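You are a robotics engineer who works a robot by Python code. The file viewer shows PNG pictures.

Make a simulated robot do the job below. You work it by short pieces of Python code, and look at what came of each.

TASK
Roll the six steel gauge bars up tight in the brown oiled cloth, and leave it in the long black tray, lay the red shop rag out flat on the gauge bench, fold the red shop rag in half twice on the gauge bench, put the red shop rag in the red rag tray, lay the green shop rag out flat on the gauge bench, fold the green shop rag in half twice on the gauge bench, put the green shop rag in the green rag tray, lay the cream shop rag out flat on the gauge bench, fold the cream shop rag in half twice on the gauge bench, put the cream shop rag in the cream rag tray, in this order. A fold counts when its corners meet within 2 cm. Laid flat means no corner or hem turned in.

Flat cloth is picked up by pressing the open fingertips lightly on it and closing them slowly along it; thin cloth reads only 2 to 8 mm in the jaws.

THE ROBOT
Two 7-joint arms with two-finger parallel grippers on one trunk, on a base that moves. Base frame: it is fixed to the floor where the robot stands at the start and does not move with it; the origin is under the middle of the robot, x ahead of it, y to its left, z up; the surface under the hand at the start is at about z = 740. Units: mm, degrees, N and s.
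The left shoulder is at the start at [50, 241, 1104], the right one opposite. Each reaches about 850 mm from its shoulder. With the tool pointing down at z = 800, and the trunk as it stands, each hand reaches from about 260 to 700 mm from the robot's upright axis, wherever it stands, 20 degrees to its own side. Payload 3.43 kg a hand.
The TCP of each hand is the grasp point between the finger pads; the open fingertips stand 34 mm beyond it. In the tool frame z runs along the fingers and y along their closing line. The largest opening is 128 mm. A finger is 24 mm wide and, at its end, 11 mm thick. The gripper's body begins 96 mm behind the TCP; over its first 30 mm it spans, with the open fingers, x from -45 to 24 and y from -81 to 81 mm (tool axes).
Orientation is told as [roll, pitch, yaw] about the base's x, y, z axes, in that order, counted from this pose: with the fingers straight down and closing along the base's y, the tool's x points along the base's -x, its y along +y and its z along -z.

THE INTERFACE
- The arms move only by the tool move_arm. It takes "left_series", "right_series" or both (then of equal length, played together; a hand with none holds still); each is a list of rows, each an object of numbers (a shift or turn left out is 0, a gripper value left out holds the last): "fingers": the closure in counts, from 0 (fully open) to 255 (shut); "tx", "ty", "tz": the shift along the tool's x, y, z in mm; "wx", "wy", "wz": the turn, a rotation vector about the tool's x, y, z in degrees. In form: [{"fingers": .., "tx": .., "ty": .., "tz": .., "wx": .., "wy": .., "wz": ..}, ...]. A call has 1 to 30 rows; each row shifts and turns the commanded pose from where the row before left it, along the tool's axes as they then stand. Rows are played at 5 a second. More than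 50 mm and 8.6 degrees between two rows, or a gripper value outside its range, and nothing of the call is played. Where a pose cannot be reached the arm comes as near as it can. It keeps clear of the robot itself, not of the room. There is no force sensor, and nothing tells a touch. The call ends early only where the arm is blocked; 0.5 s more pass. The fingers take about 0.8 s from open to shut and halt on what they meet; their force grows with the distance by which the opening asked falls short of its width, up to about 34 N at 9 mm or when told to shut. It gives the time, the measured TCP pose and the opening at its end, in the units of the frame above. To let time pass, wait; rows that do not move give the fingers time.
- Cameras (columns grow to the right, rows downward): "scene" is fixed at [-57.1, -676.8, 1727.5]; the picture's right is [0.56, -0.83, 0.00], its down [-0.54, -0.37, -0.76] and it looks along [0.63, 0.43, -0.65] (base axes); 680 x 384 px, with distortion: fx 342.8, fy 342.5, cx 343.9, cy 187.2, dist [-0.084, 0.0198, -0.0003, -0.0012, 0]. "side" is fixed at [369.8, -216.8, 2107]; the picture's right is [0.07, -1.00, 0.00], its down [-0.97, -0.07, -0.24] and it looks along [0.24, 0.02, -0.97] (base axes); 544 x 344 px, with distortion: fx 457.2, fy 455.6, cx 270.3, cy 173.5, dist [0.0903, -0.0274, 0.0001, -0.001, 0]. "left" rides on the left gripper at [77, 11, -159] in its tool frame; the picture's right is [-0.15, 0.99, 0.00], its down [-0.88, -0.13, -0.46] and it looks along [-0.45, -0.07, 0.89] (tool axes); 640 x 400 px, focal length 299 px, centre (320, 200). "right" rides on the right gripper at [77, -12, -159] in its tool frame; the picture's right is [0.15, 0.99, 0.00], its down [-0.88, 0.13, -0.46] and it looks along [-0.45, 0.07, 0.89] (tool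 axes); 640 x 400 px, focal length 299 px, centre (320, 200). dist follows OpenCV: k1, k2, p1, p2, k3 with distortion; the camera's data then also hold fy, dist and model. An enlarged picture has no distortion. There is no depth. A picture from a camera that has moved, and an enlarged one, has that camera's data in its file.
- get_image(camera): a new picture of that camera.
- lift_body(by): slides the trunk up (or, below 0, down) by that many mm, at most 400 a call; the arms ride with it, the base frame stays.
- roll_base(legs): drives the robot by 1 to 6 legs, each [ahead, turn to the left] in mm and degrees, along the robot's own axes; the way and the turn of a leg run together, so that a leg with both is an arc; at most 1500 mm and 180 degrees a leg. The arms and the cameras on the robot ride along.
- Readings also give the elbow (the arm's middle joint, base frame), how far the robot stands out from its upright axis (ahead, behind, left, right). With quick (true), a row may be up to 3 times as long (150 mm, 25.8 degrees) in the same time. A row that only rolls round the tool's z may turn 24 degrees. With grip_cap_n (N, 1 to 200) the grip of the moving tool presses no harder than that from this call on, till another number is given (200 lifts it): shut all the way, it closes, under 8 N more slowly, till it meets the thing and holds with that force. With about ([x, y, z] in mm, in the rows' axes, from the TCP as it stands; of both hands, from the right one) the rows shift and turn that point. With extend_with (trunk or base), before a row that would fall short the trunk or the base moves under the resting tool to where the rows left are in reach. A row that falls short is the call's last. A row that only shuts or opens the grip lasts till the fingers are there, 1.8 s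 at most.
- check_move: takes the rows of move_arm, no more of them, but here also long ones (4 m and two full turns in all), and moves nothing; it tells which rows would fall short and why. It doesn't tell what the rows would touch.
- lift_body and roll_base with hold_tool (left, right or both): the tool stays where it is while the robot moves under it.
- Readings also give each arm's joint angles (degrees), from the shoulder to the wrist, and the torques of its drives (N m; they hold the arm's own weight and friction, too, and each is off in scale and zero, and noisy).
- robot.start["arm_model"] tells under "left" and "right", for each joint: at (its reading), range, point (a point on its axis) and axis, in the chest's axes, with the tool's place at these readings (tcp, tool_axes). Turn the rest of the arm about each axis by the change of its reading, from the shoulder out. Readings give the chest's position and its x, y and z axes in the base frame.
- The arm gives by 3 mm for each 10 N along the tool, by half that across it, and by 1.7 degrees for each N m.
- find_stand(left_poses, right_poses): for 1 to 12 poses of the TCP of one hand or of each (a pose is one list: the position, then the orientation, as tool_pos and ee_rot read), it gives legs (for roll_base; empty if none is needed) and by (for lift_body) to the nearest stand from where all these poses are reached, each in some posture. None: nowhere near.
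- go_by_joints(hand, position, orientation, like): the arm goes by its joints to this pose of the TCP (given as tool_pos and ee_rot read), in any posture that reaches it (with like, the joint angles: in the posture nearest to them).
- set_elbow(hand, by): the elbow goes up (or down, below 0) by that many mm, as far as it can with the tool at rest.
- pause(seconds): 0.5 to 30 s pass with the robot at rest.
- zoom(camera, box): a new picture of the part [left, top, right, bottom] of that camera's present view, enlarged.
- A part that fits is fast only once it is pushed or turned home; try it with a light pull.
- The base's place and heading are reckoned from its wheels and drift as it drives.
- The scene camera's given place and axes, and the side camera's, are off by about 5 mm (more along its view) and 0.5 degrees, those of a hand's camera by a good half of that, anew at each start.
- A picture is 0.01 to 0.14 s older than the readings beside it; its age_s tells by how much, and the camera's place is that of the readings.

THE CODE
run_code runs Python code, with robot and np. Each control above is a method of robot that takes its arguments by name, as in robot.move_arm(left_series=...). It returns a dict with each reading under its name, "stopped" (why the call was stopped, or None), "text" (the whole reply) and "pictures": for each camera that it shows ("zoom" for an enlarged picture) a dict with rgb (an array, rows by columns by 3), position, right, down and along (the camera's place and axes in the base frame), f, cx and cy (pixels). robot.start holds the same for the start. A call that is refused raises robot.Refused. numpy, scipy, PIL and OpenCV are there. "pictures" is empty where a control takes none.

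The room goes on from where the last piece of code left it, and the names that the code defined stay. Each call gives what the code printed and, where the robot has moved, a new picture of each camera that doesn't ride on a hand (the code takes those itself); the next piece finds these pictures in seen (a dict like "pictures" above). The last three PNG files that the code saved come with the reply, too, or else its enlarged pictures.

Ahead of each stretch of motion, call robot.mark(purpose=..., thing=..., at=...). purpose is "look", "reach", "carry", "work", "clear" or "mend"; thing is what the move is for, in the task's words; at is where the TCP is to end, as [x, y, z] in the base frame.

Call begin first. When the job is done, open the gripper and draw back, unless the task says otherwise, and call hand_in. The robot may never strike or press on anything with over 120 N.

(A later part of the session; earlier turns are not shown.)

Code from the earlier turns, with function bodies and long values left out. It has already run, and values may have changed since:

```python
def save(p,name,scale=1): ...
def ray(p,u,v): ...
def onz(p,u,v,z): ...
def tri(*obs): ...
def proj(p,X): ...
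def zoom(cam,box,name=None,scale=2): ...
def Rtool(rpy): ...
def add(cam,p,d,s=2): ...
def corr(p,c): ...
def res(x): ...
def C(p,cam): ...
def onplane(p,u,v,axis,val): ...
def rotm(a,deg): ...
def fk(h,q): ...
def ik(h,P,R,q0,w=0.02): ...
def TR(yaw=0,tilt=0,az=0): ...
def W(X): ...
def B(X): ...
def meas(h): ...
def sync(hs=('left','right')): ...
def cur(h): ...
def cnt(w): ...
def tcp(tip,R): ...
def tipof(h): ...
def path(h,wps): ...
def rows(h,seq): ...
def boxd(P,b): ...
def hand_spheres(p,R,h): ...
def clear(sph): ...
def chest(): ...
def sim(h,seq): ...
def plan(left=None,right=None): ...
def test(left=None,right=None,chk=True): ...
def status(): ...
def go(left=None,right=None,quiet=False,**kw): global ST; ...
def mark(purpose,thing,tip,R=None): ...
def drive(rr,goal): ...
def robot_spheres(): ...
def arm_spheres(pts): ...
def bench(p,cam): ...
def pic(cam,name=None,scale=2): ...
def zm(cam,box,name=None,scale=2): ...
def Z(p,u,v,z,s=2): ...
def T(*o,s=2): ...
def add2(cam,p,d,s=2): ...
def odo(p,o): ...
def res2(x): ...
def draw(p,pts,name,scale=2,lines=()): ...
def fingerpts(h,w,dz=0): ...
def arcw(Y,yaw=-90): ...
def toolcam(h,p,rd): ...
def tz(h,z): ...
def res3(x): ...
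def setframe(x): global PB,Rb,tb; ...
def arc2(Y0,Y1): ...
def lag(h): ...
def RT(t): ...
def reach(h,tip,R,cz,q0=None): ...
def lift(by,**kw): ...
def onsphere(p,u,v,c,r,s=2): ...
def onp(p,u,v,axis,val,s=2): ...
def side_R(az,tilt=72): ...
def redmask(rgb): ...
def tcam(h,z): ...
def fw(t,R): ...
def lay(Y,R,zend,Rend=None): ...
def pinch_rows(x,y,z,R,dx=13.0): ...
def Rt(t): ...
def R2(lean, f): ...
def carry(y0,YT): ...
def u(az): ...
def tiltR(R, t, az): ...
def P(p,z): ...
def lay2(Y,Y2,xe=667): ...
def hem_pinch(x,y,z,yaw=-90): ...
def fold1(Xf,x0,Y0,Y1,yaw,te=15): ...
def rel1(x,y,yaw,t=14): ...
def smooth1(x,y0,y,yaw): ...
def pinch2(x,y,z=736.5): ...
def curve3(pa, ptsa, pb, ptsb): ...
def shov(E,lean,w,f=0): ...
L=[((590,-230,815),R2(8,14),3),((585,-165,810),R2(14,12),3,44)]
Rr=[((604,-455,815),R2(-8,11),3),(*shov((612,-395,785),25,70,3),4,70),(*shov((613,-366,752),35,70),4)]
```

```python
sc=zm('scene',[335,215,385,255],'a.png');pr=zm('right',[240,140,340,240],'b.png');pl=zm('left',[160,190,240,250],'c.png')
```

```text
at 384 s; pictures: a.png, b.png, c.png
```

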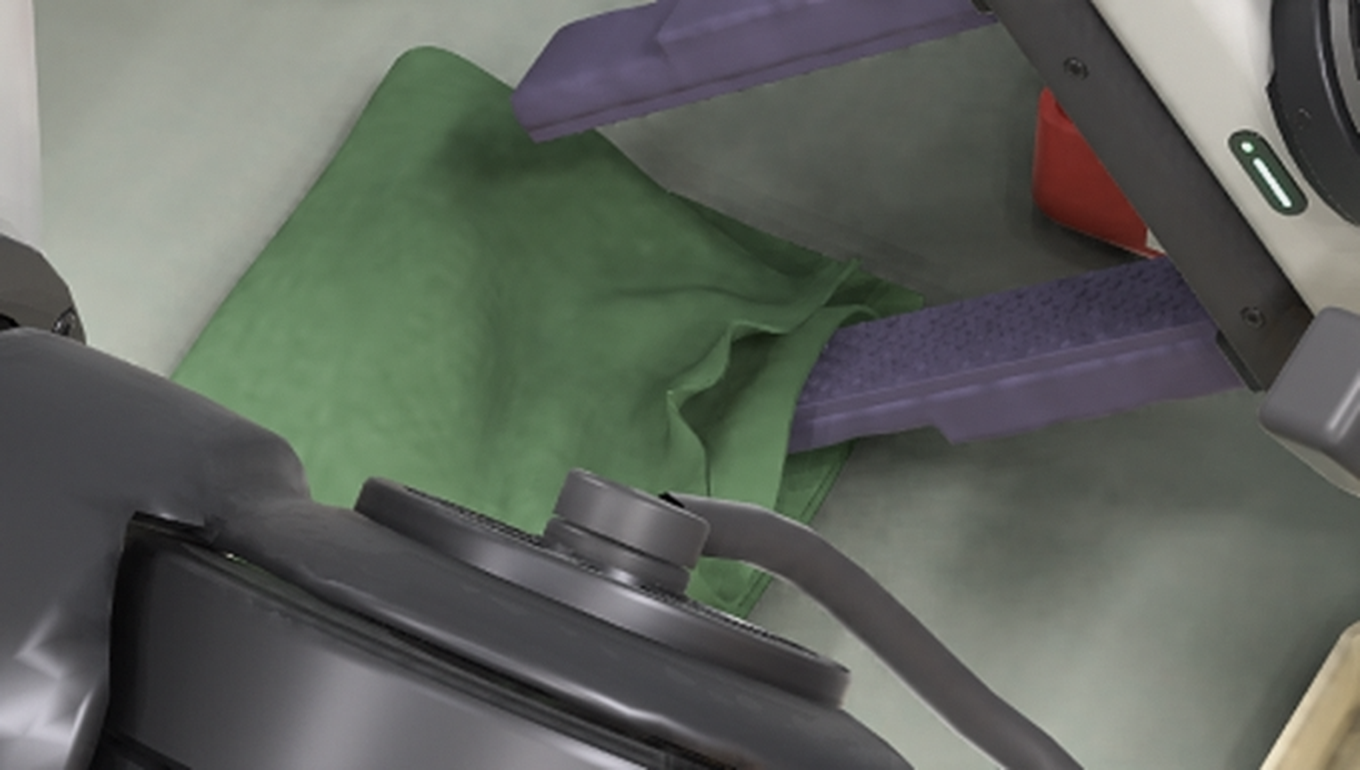

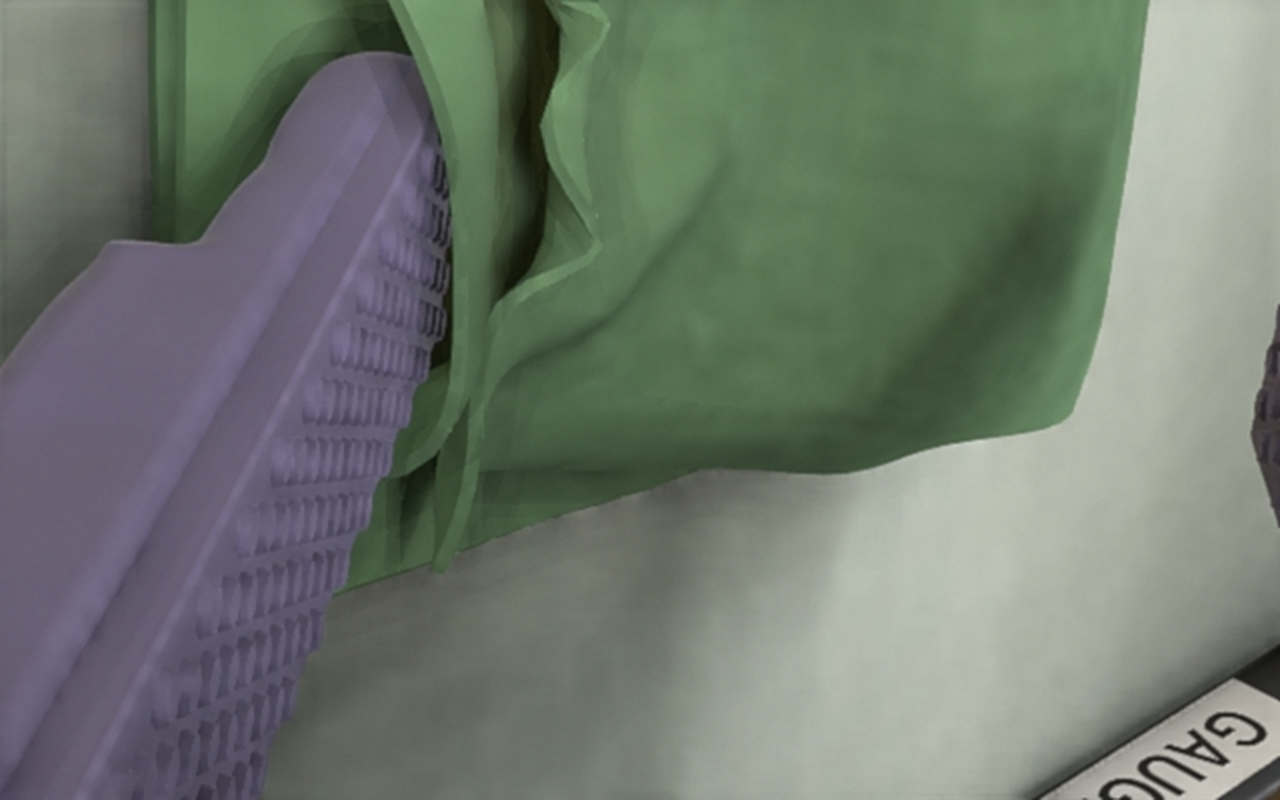

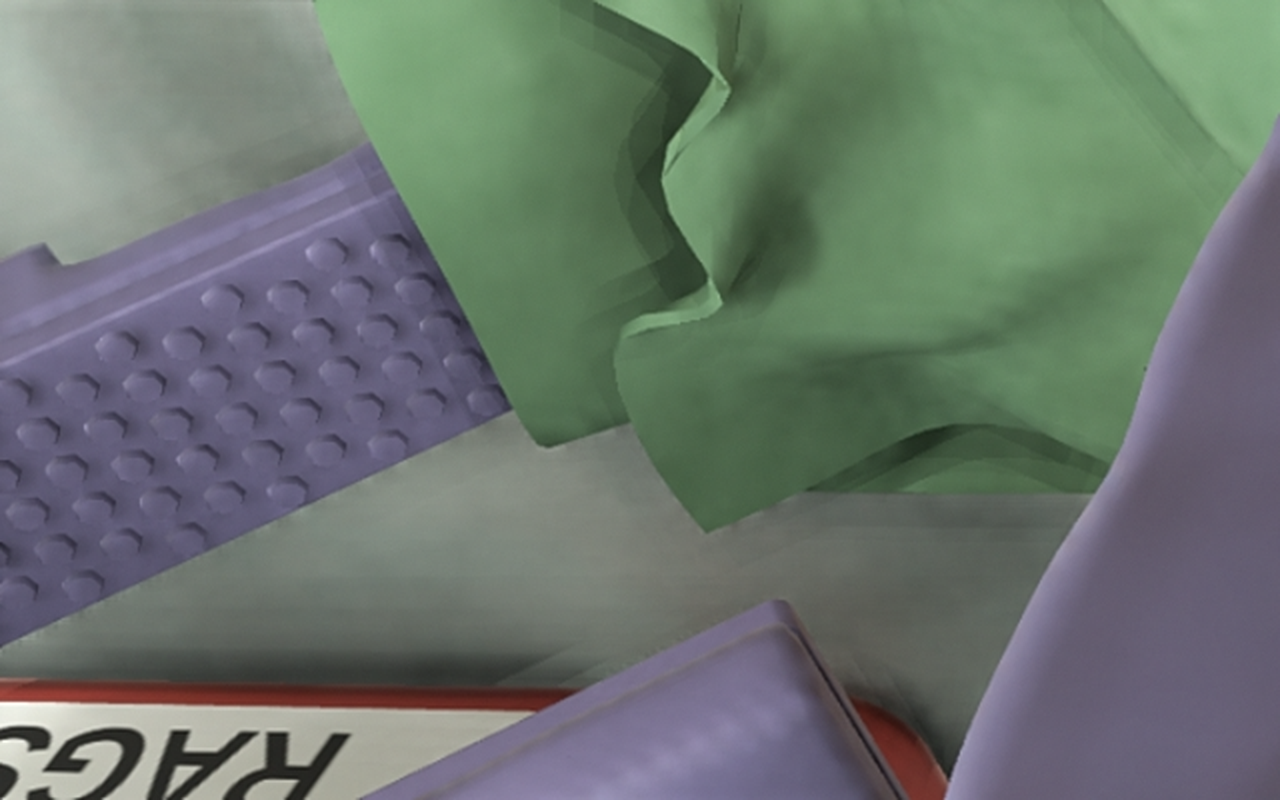

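```python
go(None,[(*shov((659,-326,779),50,70),4)])
sc=zm('scene',[335,212,385,252],'a.png');pr=zm('right',[200,100,400,260],'b.png');pl=zm('left',[100,100,260,260],'c.png')
```

```text
t 385.1
left tip [ 584.5 -165.2  811. ] err [-0.7 -0.6  1.1] 0.7deg w 44.3 elbow [ 434.  184. 1045.] q [ 56.  39. -74. 119.  56. -80.  74.]
right tip [ 659.3 -302.8  808. ] err [0.2 0.7 2.2] 0.3deg w 69.6 elbow [ 393. -649.  991.] q [  40.   35.  -48.   82.  -84.   67. -158.]
at 385 s; pictures: scene, side, a.png, b.png, c.png
```

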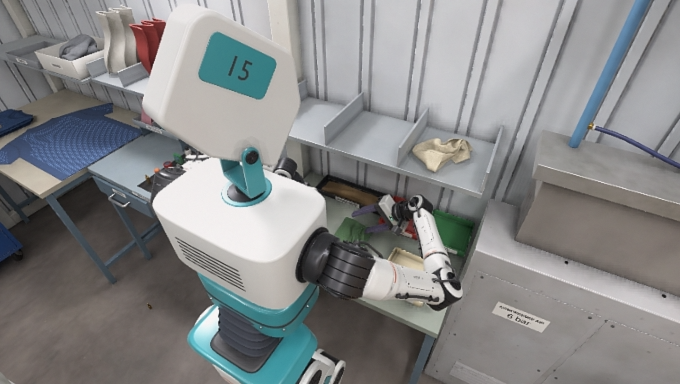

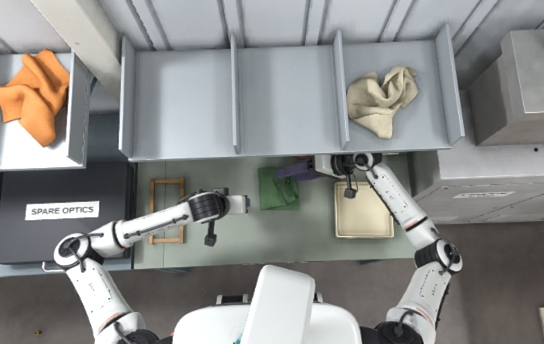

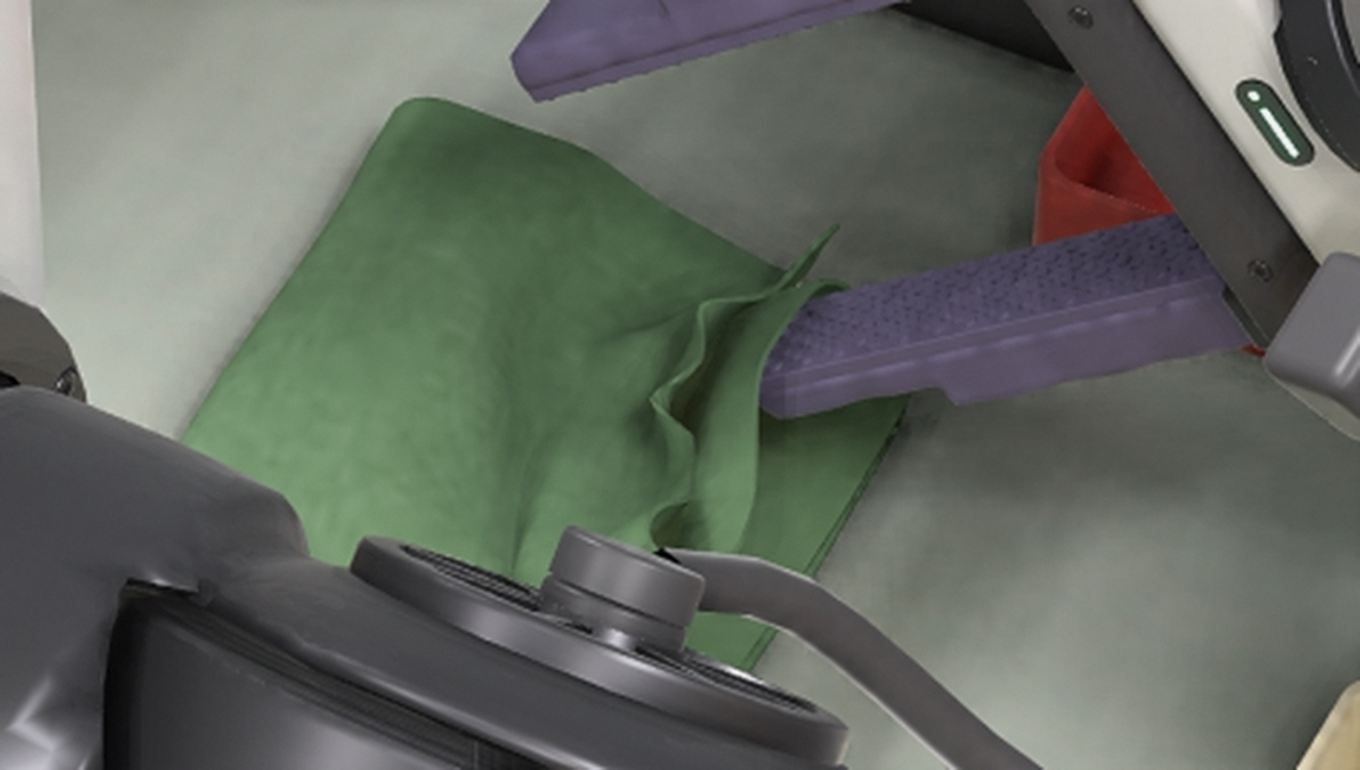

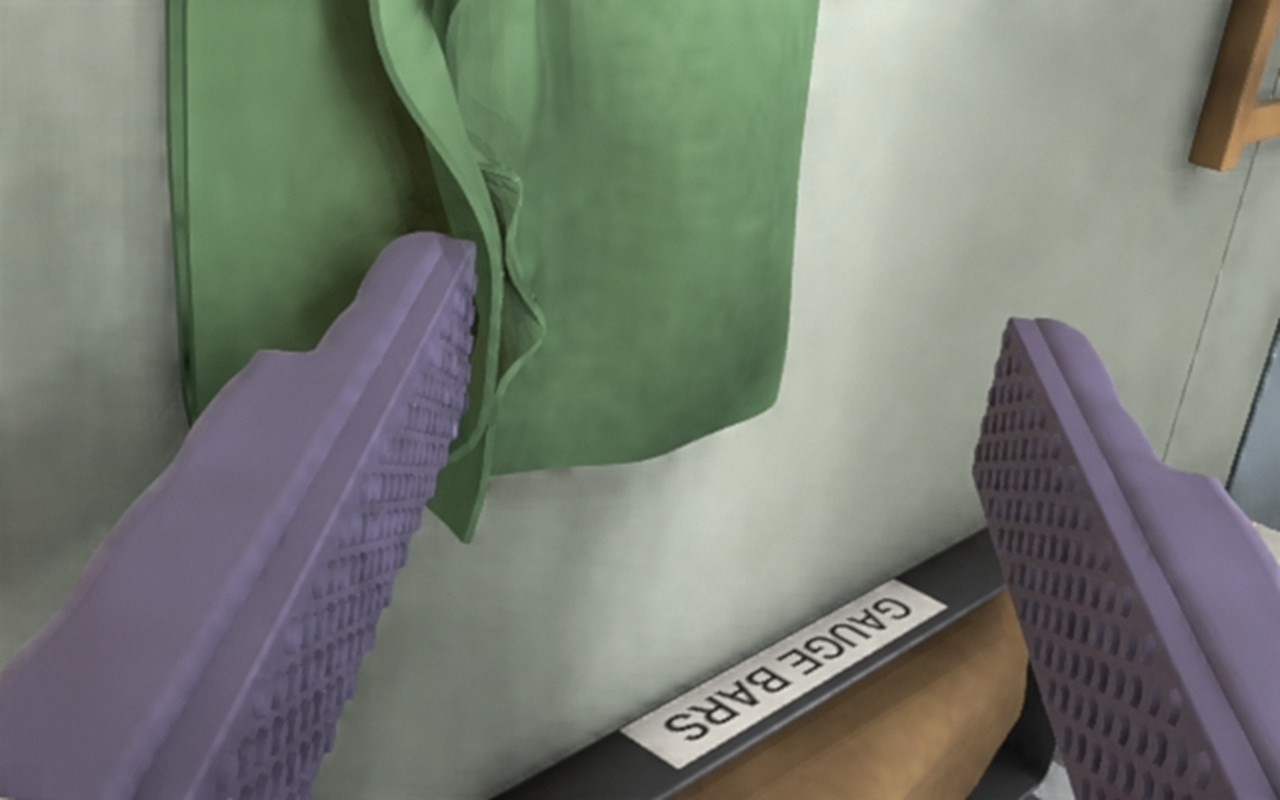

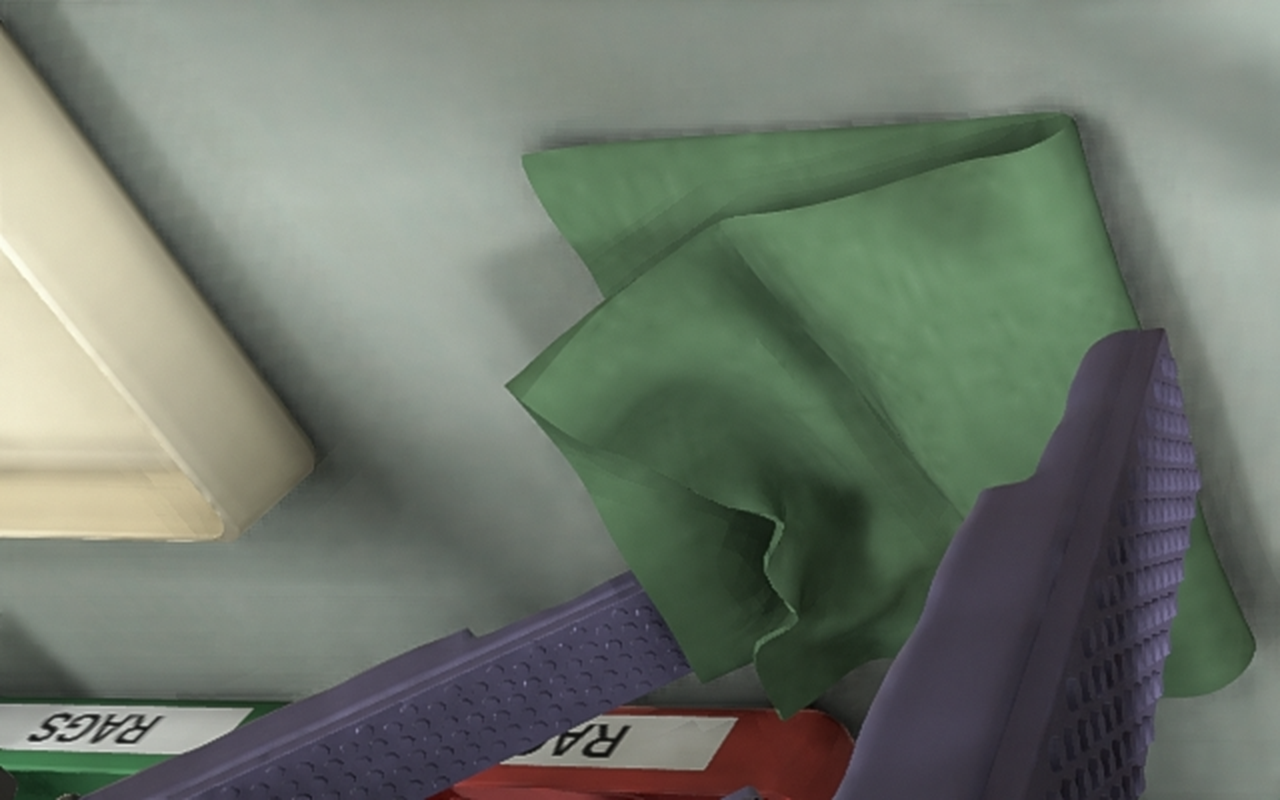

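```python
go(None,[(*shov((659,-328,768),50,70),2),(*shov((646,-331,759),50,70),3),(*shov((635,-333,755),50,70),3)])
p=zm('side',[255,160,315,215],'a.png');pr=zm('right',[200,60,440,260],'b.png');pl=zm('left',[100,100,260,260],'c.png')
```

```text
t 387.0
left tip [ 584.5 -165.2  811. ] err [-0.7 -0.6  1.1] 0.7deg w 44.3 elbow [ 434.  184. 1045.] q [ 56.  39. -74. 119.  56. -80.  74.]
right tip [ 635.5 -308.9  783.1] err [0.5 1.6 1.3] 0.3deg w 69.6 elbow [ 373. -659.  977.] q [  35.   38.  -48.   85.  -84.   64. -160.]
at 387 s; pictures: scene, side, a.png, b.png, c.png
```

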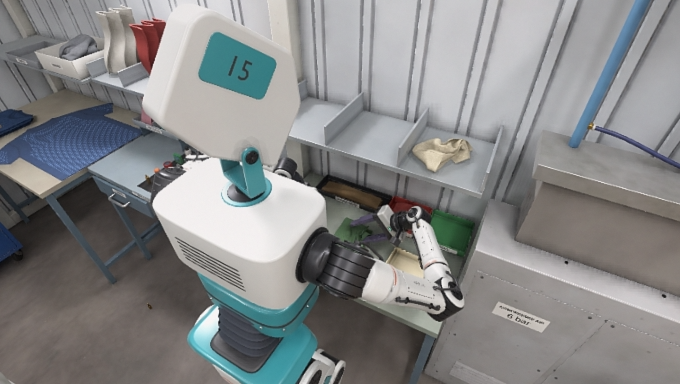

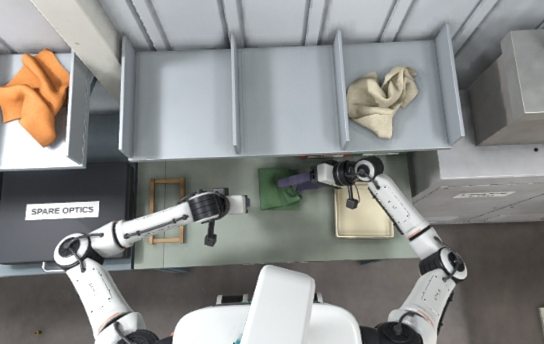

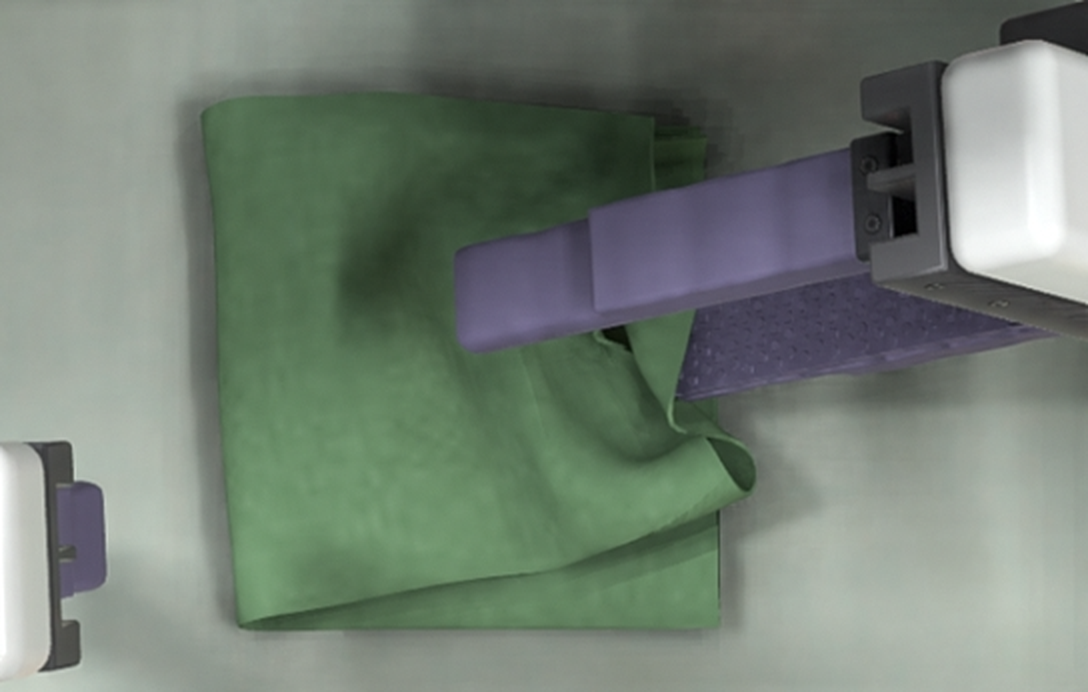

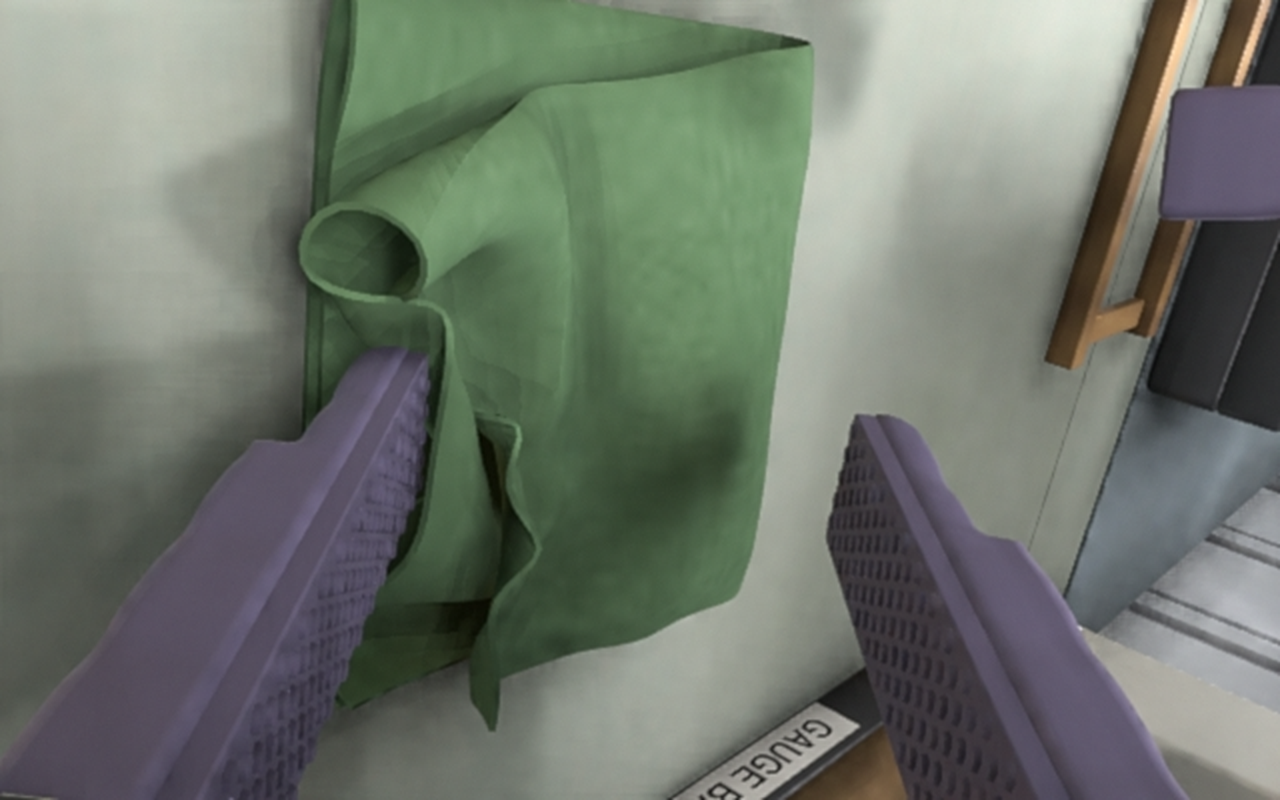

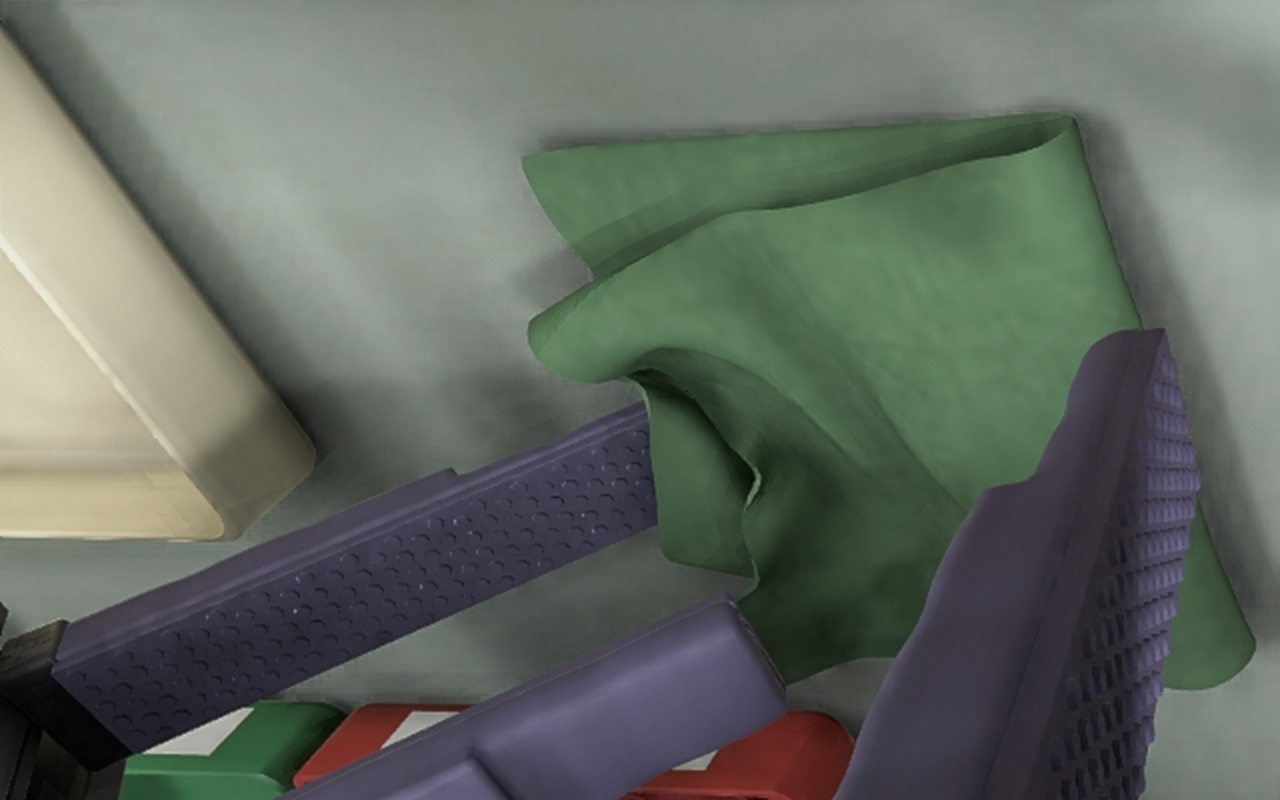

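```python
ring_r=[(301,250),(312,216),(345,204),(390,215),(420,245),(424,275),(405,297),(365,299),(322,285),(301,250)]
curve3(p,[(755,477),(745,448),(722,436),(706,438),(722,462),(738,490),(748,492)],pr,ring_r)
print('hem bend',T((p,676,403),(pr,447,318)))
print('near-edge bend',T((p,545,572),(pr,540,87)),T((pl,738,211),(pr,540,87)))
print('spine near',T((p,241,626),(pr,811,46)),'lower tube end',T((p,719,628),(pl,523,156)))
print('4th corner',T((p,654,117),(pr,494,729)))
```

```text
(755, 477) [ 604.3 -353.9  751.6] [0. 0.]
(745, 448) [ 608.2 -350.6  768.7] [0. 0.]
(722, 436) [ 613.2 -345.9  756.1] [0.7 0.7]
(706, 438) [ 614.3 -342.4  751.8] [0.1 0.1]
(722, 462) [ 610.1 -346.6  742.7] [0. 0.]
(738, 490) [ 598.6 -348.6  765.7] [0. 0.]
(748, 492) [ 600.7 -352.   751.6] [0. 0.]
hem bend (array([ 618.3, -334.4,  761.8]), array([2.9, 2.9]))
near-edge bend (array([ 583.6, -302. ,  746.1]), array([0.2, 0.2])) (array([ 584.3, -301.8,  746.3]), array([1., 1.]))
spine near (array([ 572.8, -227.9,  751.7]), array([0.4, 0.4])) lower tube end (array([ 569.1, -343.4,  746.4]), array([0.6, 0.6]))
4th corner (array([ 687.6, -331.5,  777.9]), array([1.3, 1.3]))
at 387 s; pictures: none, as the robot has not moved
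```

```python
Rr=[(*shov((635,-352,754),42,60),3,60),(*shov((628,-366,751),36,54),2,54),(*shov((600,-366,745),35,54),3),(*shov((599,-348,743.8),35,54),3),(*shov((599,-345,752),40,54),2)]
test(None,Rr)
mark('mend','green shop rag',(599,-345,752),R2(-40,0))
go(None,Rr)
p=zm('side',[255,160,315,215],'a.png');pr=zm('right',[200,60,440,260],'b.png');pl=zm('left',[100,100,260,260],'c.png')
```

```text
sim right ik err 0.0 clearance (41, 'crm', 12, 0) q end [  35.   43.  -52.   97.  -95.   64. -147.] j4 86.0 97.0 |j6| 68.0 |j7| 158.0
  right 13 rows, max step 12.4 mm 3.0 deg
  hand-hand gap (130, 10)
   every row is in reach
t 390.1
left tip [ 584.5 -165.2  811.1] err [-0.7 -0.6  1.2] 0.7deg w 44.3 elbow [ 434.  184. 1045.] q [ 56.  39. -74. 119.  56. -80.  74.]
right tip [ 598.9 -322.   770.5] err [-0.2  2.4  1.2] 0.4deg w 54.2 elbow [ 365. -684.  995.] q [  36.   43.  -53.   98.  -95.   64. -146.]
at 390 s; pictures: scene, side, a.png, b.png, c.png
```

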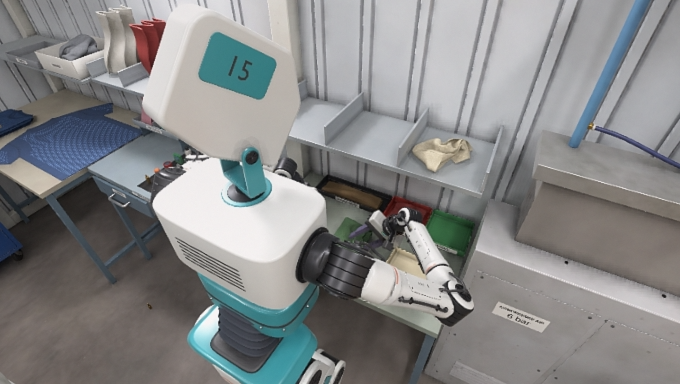

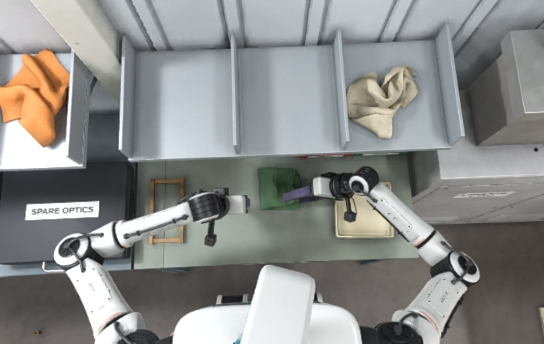

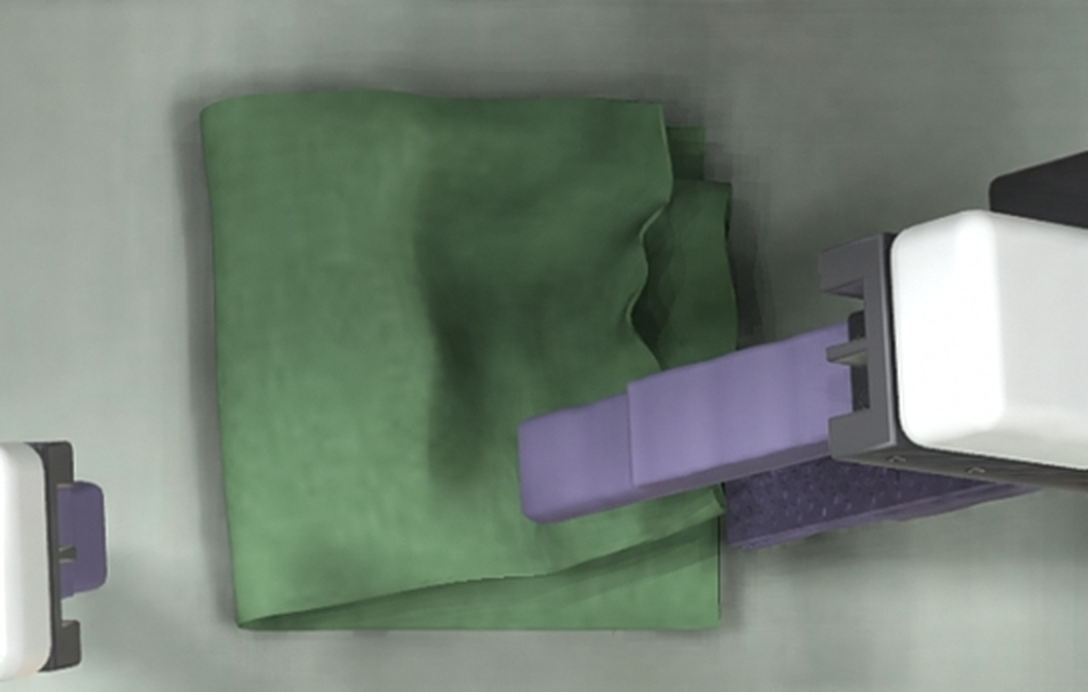

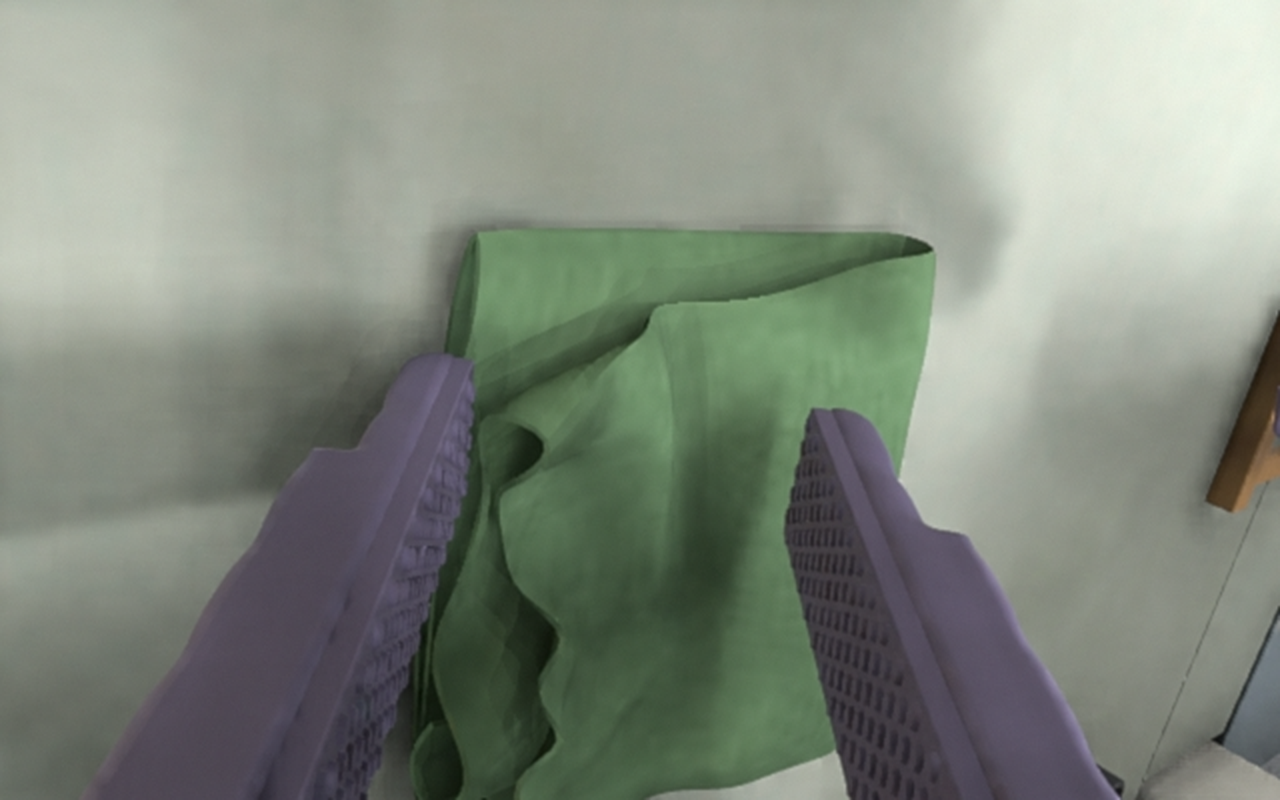

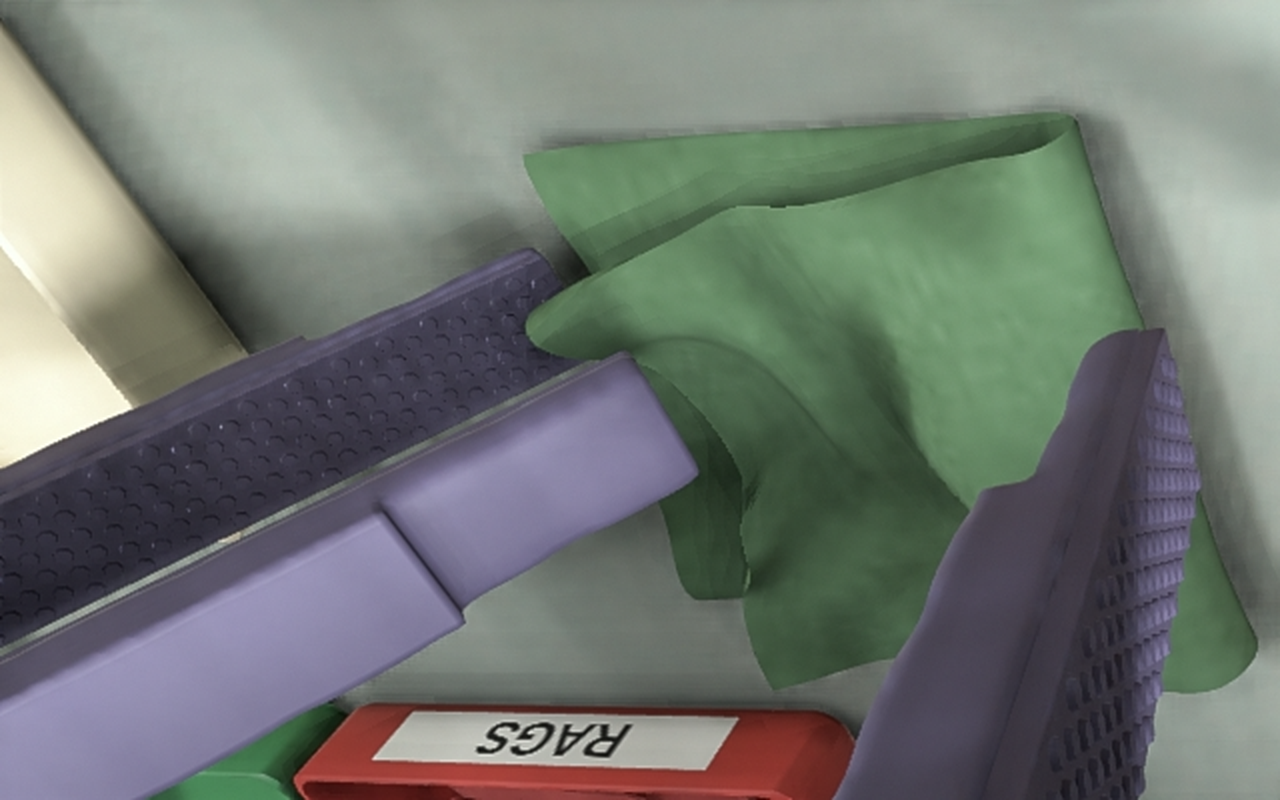

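```python
Rr=[(*shov((606,-328,753),40,54),3),(*shov((606,-327,753),40,50),1,42),(*shov((606,-327,753),40,4),6,[34,26,18,10,0,0]),(None,None,1)]
test(None,Rr)
go(None,Rr)
p=zm('side',[255,160,315,215],'a.png');pr=zm('right',[200,60,440,260],'b.png');pl=zm('left',[100,100,260,260],'c.png')
```

```text
sim right ik err 0.0 clearance (34, 'crm', 10, 9) q end [  35.   42.  -53.   93.  -94.   63. -150.] j4 93.0 96.0 |j6| 64.0 |j7| 150.0
  right 11 rows, max step 8.2 mm 0.0 deg
  hand-hand gap (123, 2)
   every row is in reach
t 392.3
left tip [ 584.5 -165.2  811. ] err [-0.7 -0.6  1.1] 0.7deg w 44.3 elbow [ 434.  184. 1045.] q [ 56.  39. -74. 119.  56. -80.  74.]
right tip [ 605.3 -323.9  755.5] err [-0.6  1.5  1.1] 0.4deg w 2.9 elbow [ 366. -676.  992.] q [  35.   42.  -53.   94.  -94.   63. -149.]
at 392 s; pictures: scene, side, a.png, b.png, c.png
```

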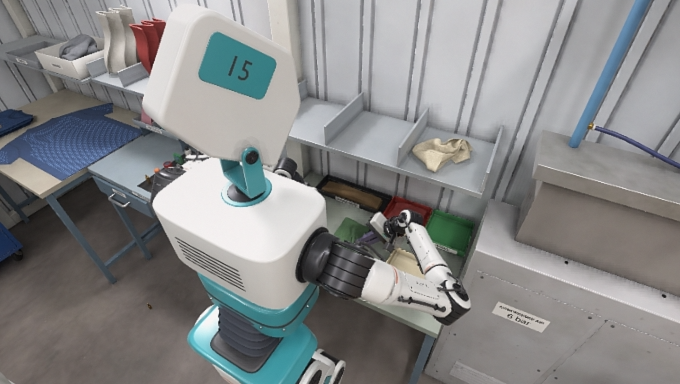

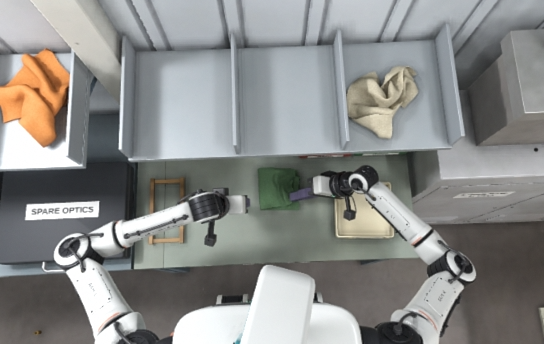

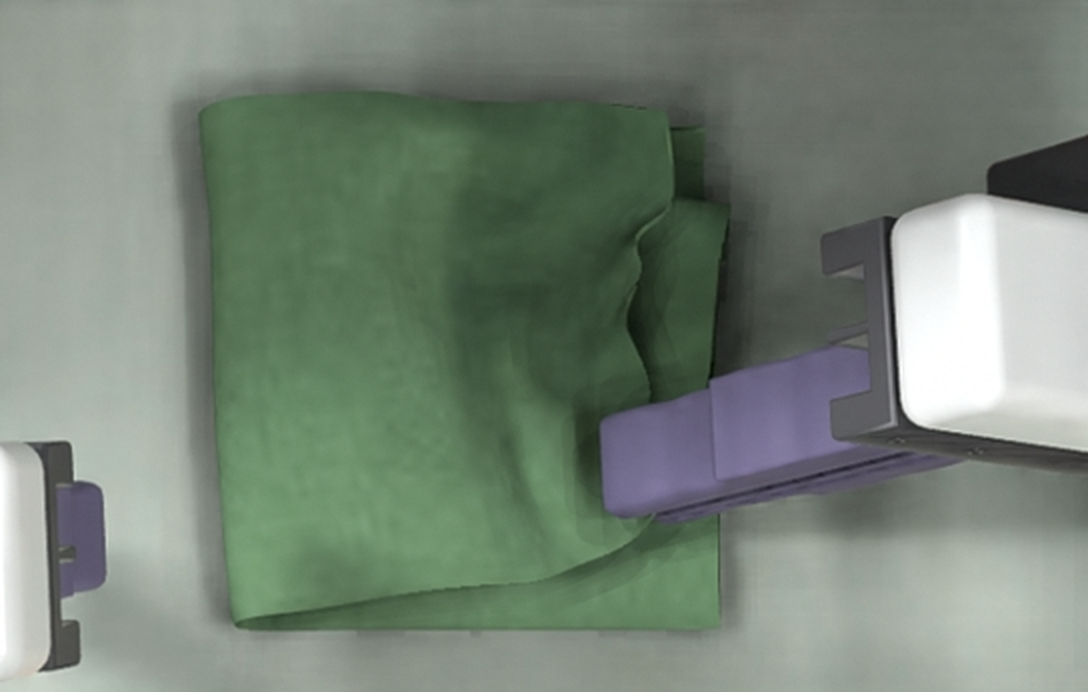

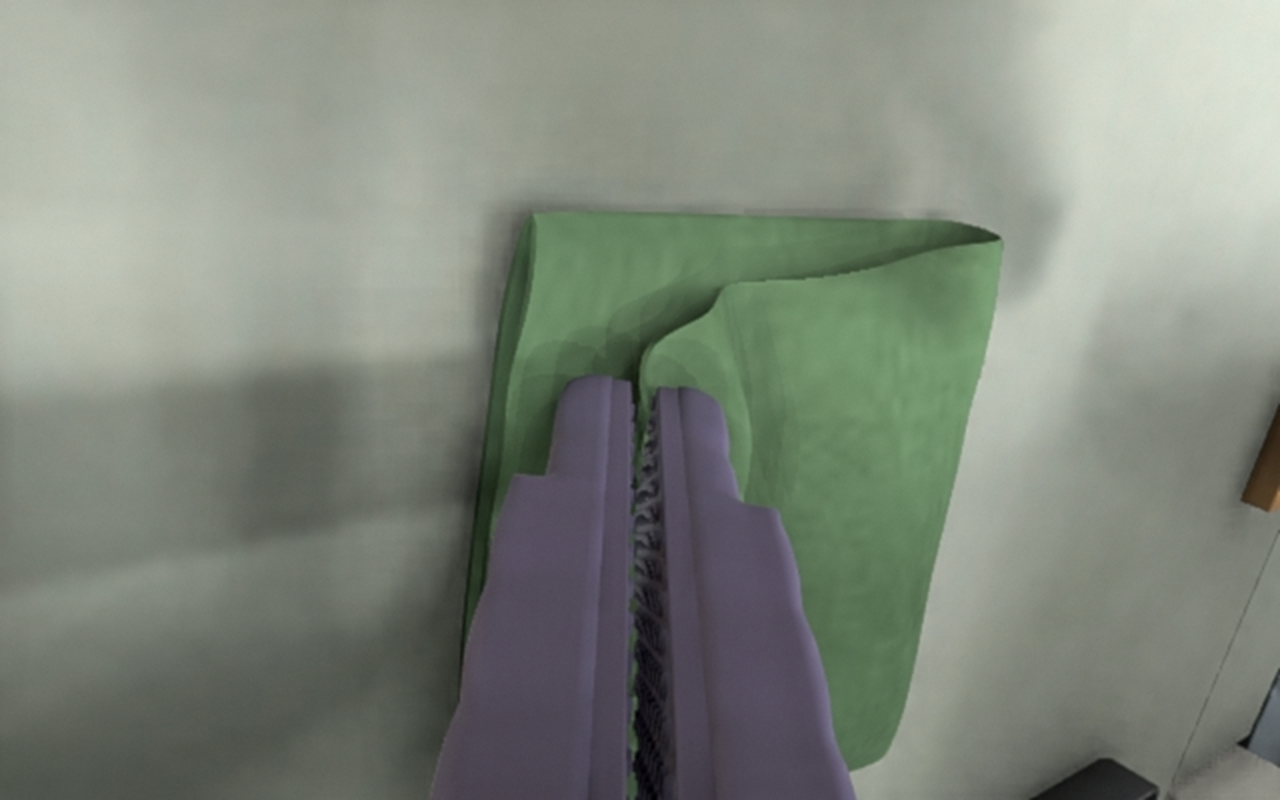

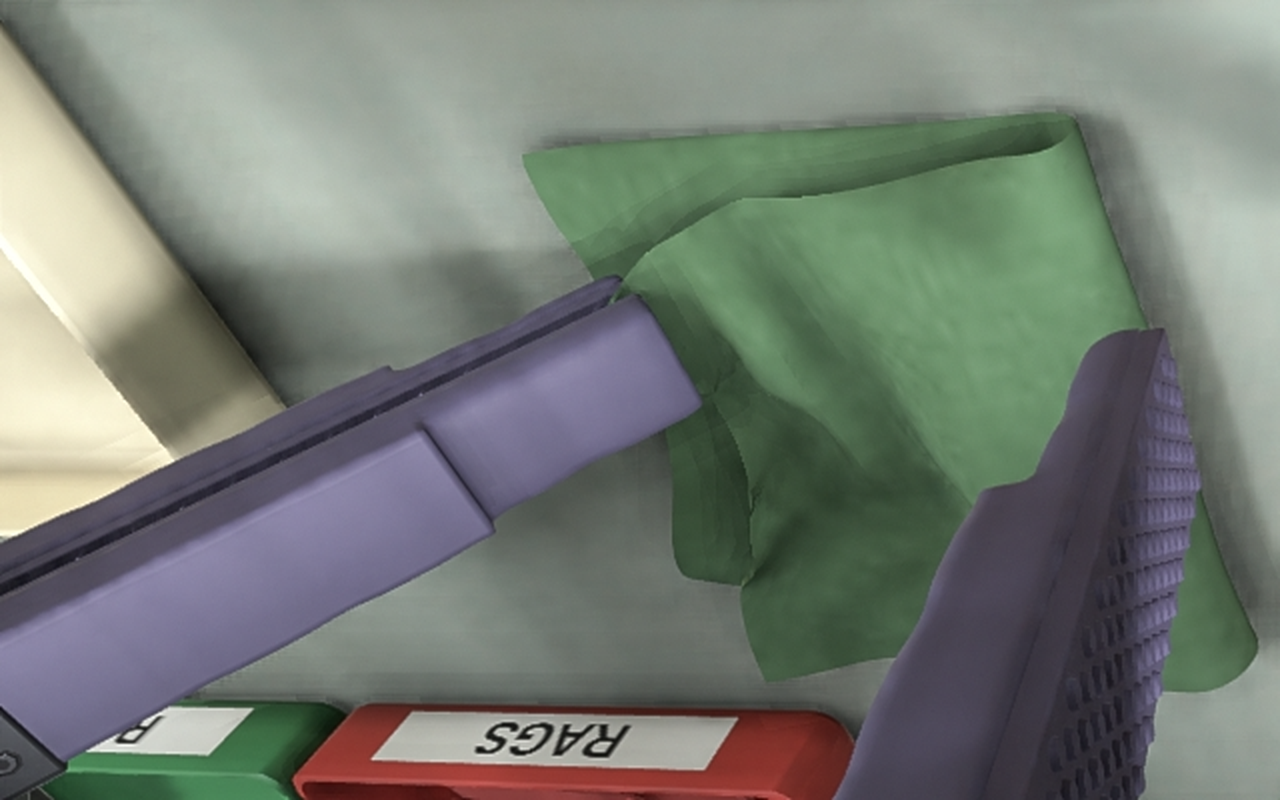

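```python
Rr=[(*shov((595,-329,764),40,4),3),(*shov((577,-331,762),40,4),4),(*shov((577,-331,753),40,4),2)]
L=[((586,-230,800),R2(18,9),4,20),((586,-280,772),R2(20,6),5,0)]
test(L,Rr)
mark('mend','green shop rag',(577,-329,754),R2(-40,0))
go(L,Rr)
p=zm('side',[255,160,315,215],'a.png');pr=zm('right',[200,60,440,260],'b.png');pl=zm('left',[200,60,440,260],'c.png')
```

```text
sim left ik err 0.0 clearance (62, 'shelf', 8, 3) q end [ 54.  22. -76. 101.  57. -74.  73.] j4 101.0 117.0 |j6| 79.0 |j7| 74.0
 sim right ik err 0.0 clearance (34, 'crm', 10, 8) q end [  32.   46.  -53.  100.  -95.   61. -148.] j4 94.0 101.0 |j6| 64.0 |j7| 149.0
  left 9 rows, max step 18.7 mm 1.3 deg
  right 9 rows, max step 6.4 mm 0.0 deg
  hand-hand gap (42, 8)
   every row is in reach
t 394.6
left tip [ 585.9 -281.   772.5] err [ 0.  -1.   0.6] 0.3deg w 0.2 elbow [ 464.   96. 1015.] q [ 54.  22. -76. 101.  57. -74.  73.]
right tip [ 577.1 -326.7  755. ] err [0.2 2.6 0.6] 0.4deg w 2.9 elbow [ 345. -690.  993.] q [  32.   45.  -54.  100.  -95.   61. -147.]
at 395 s; pictures: scene, side, a.png, b.png, c.png
```

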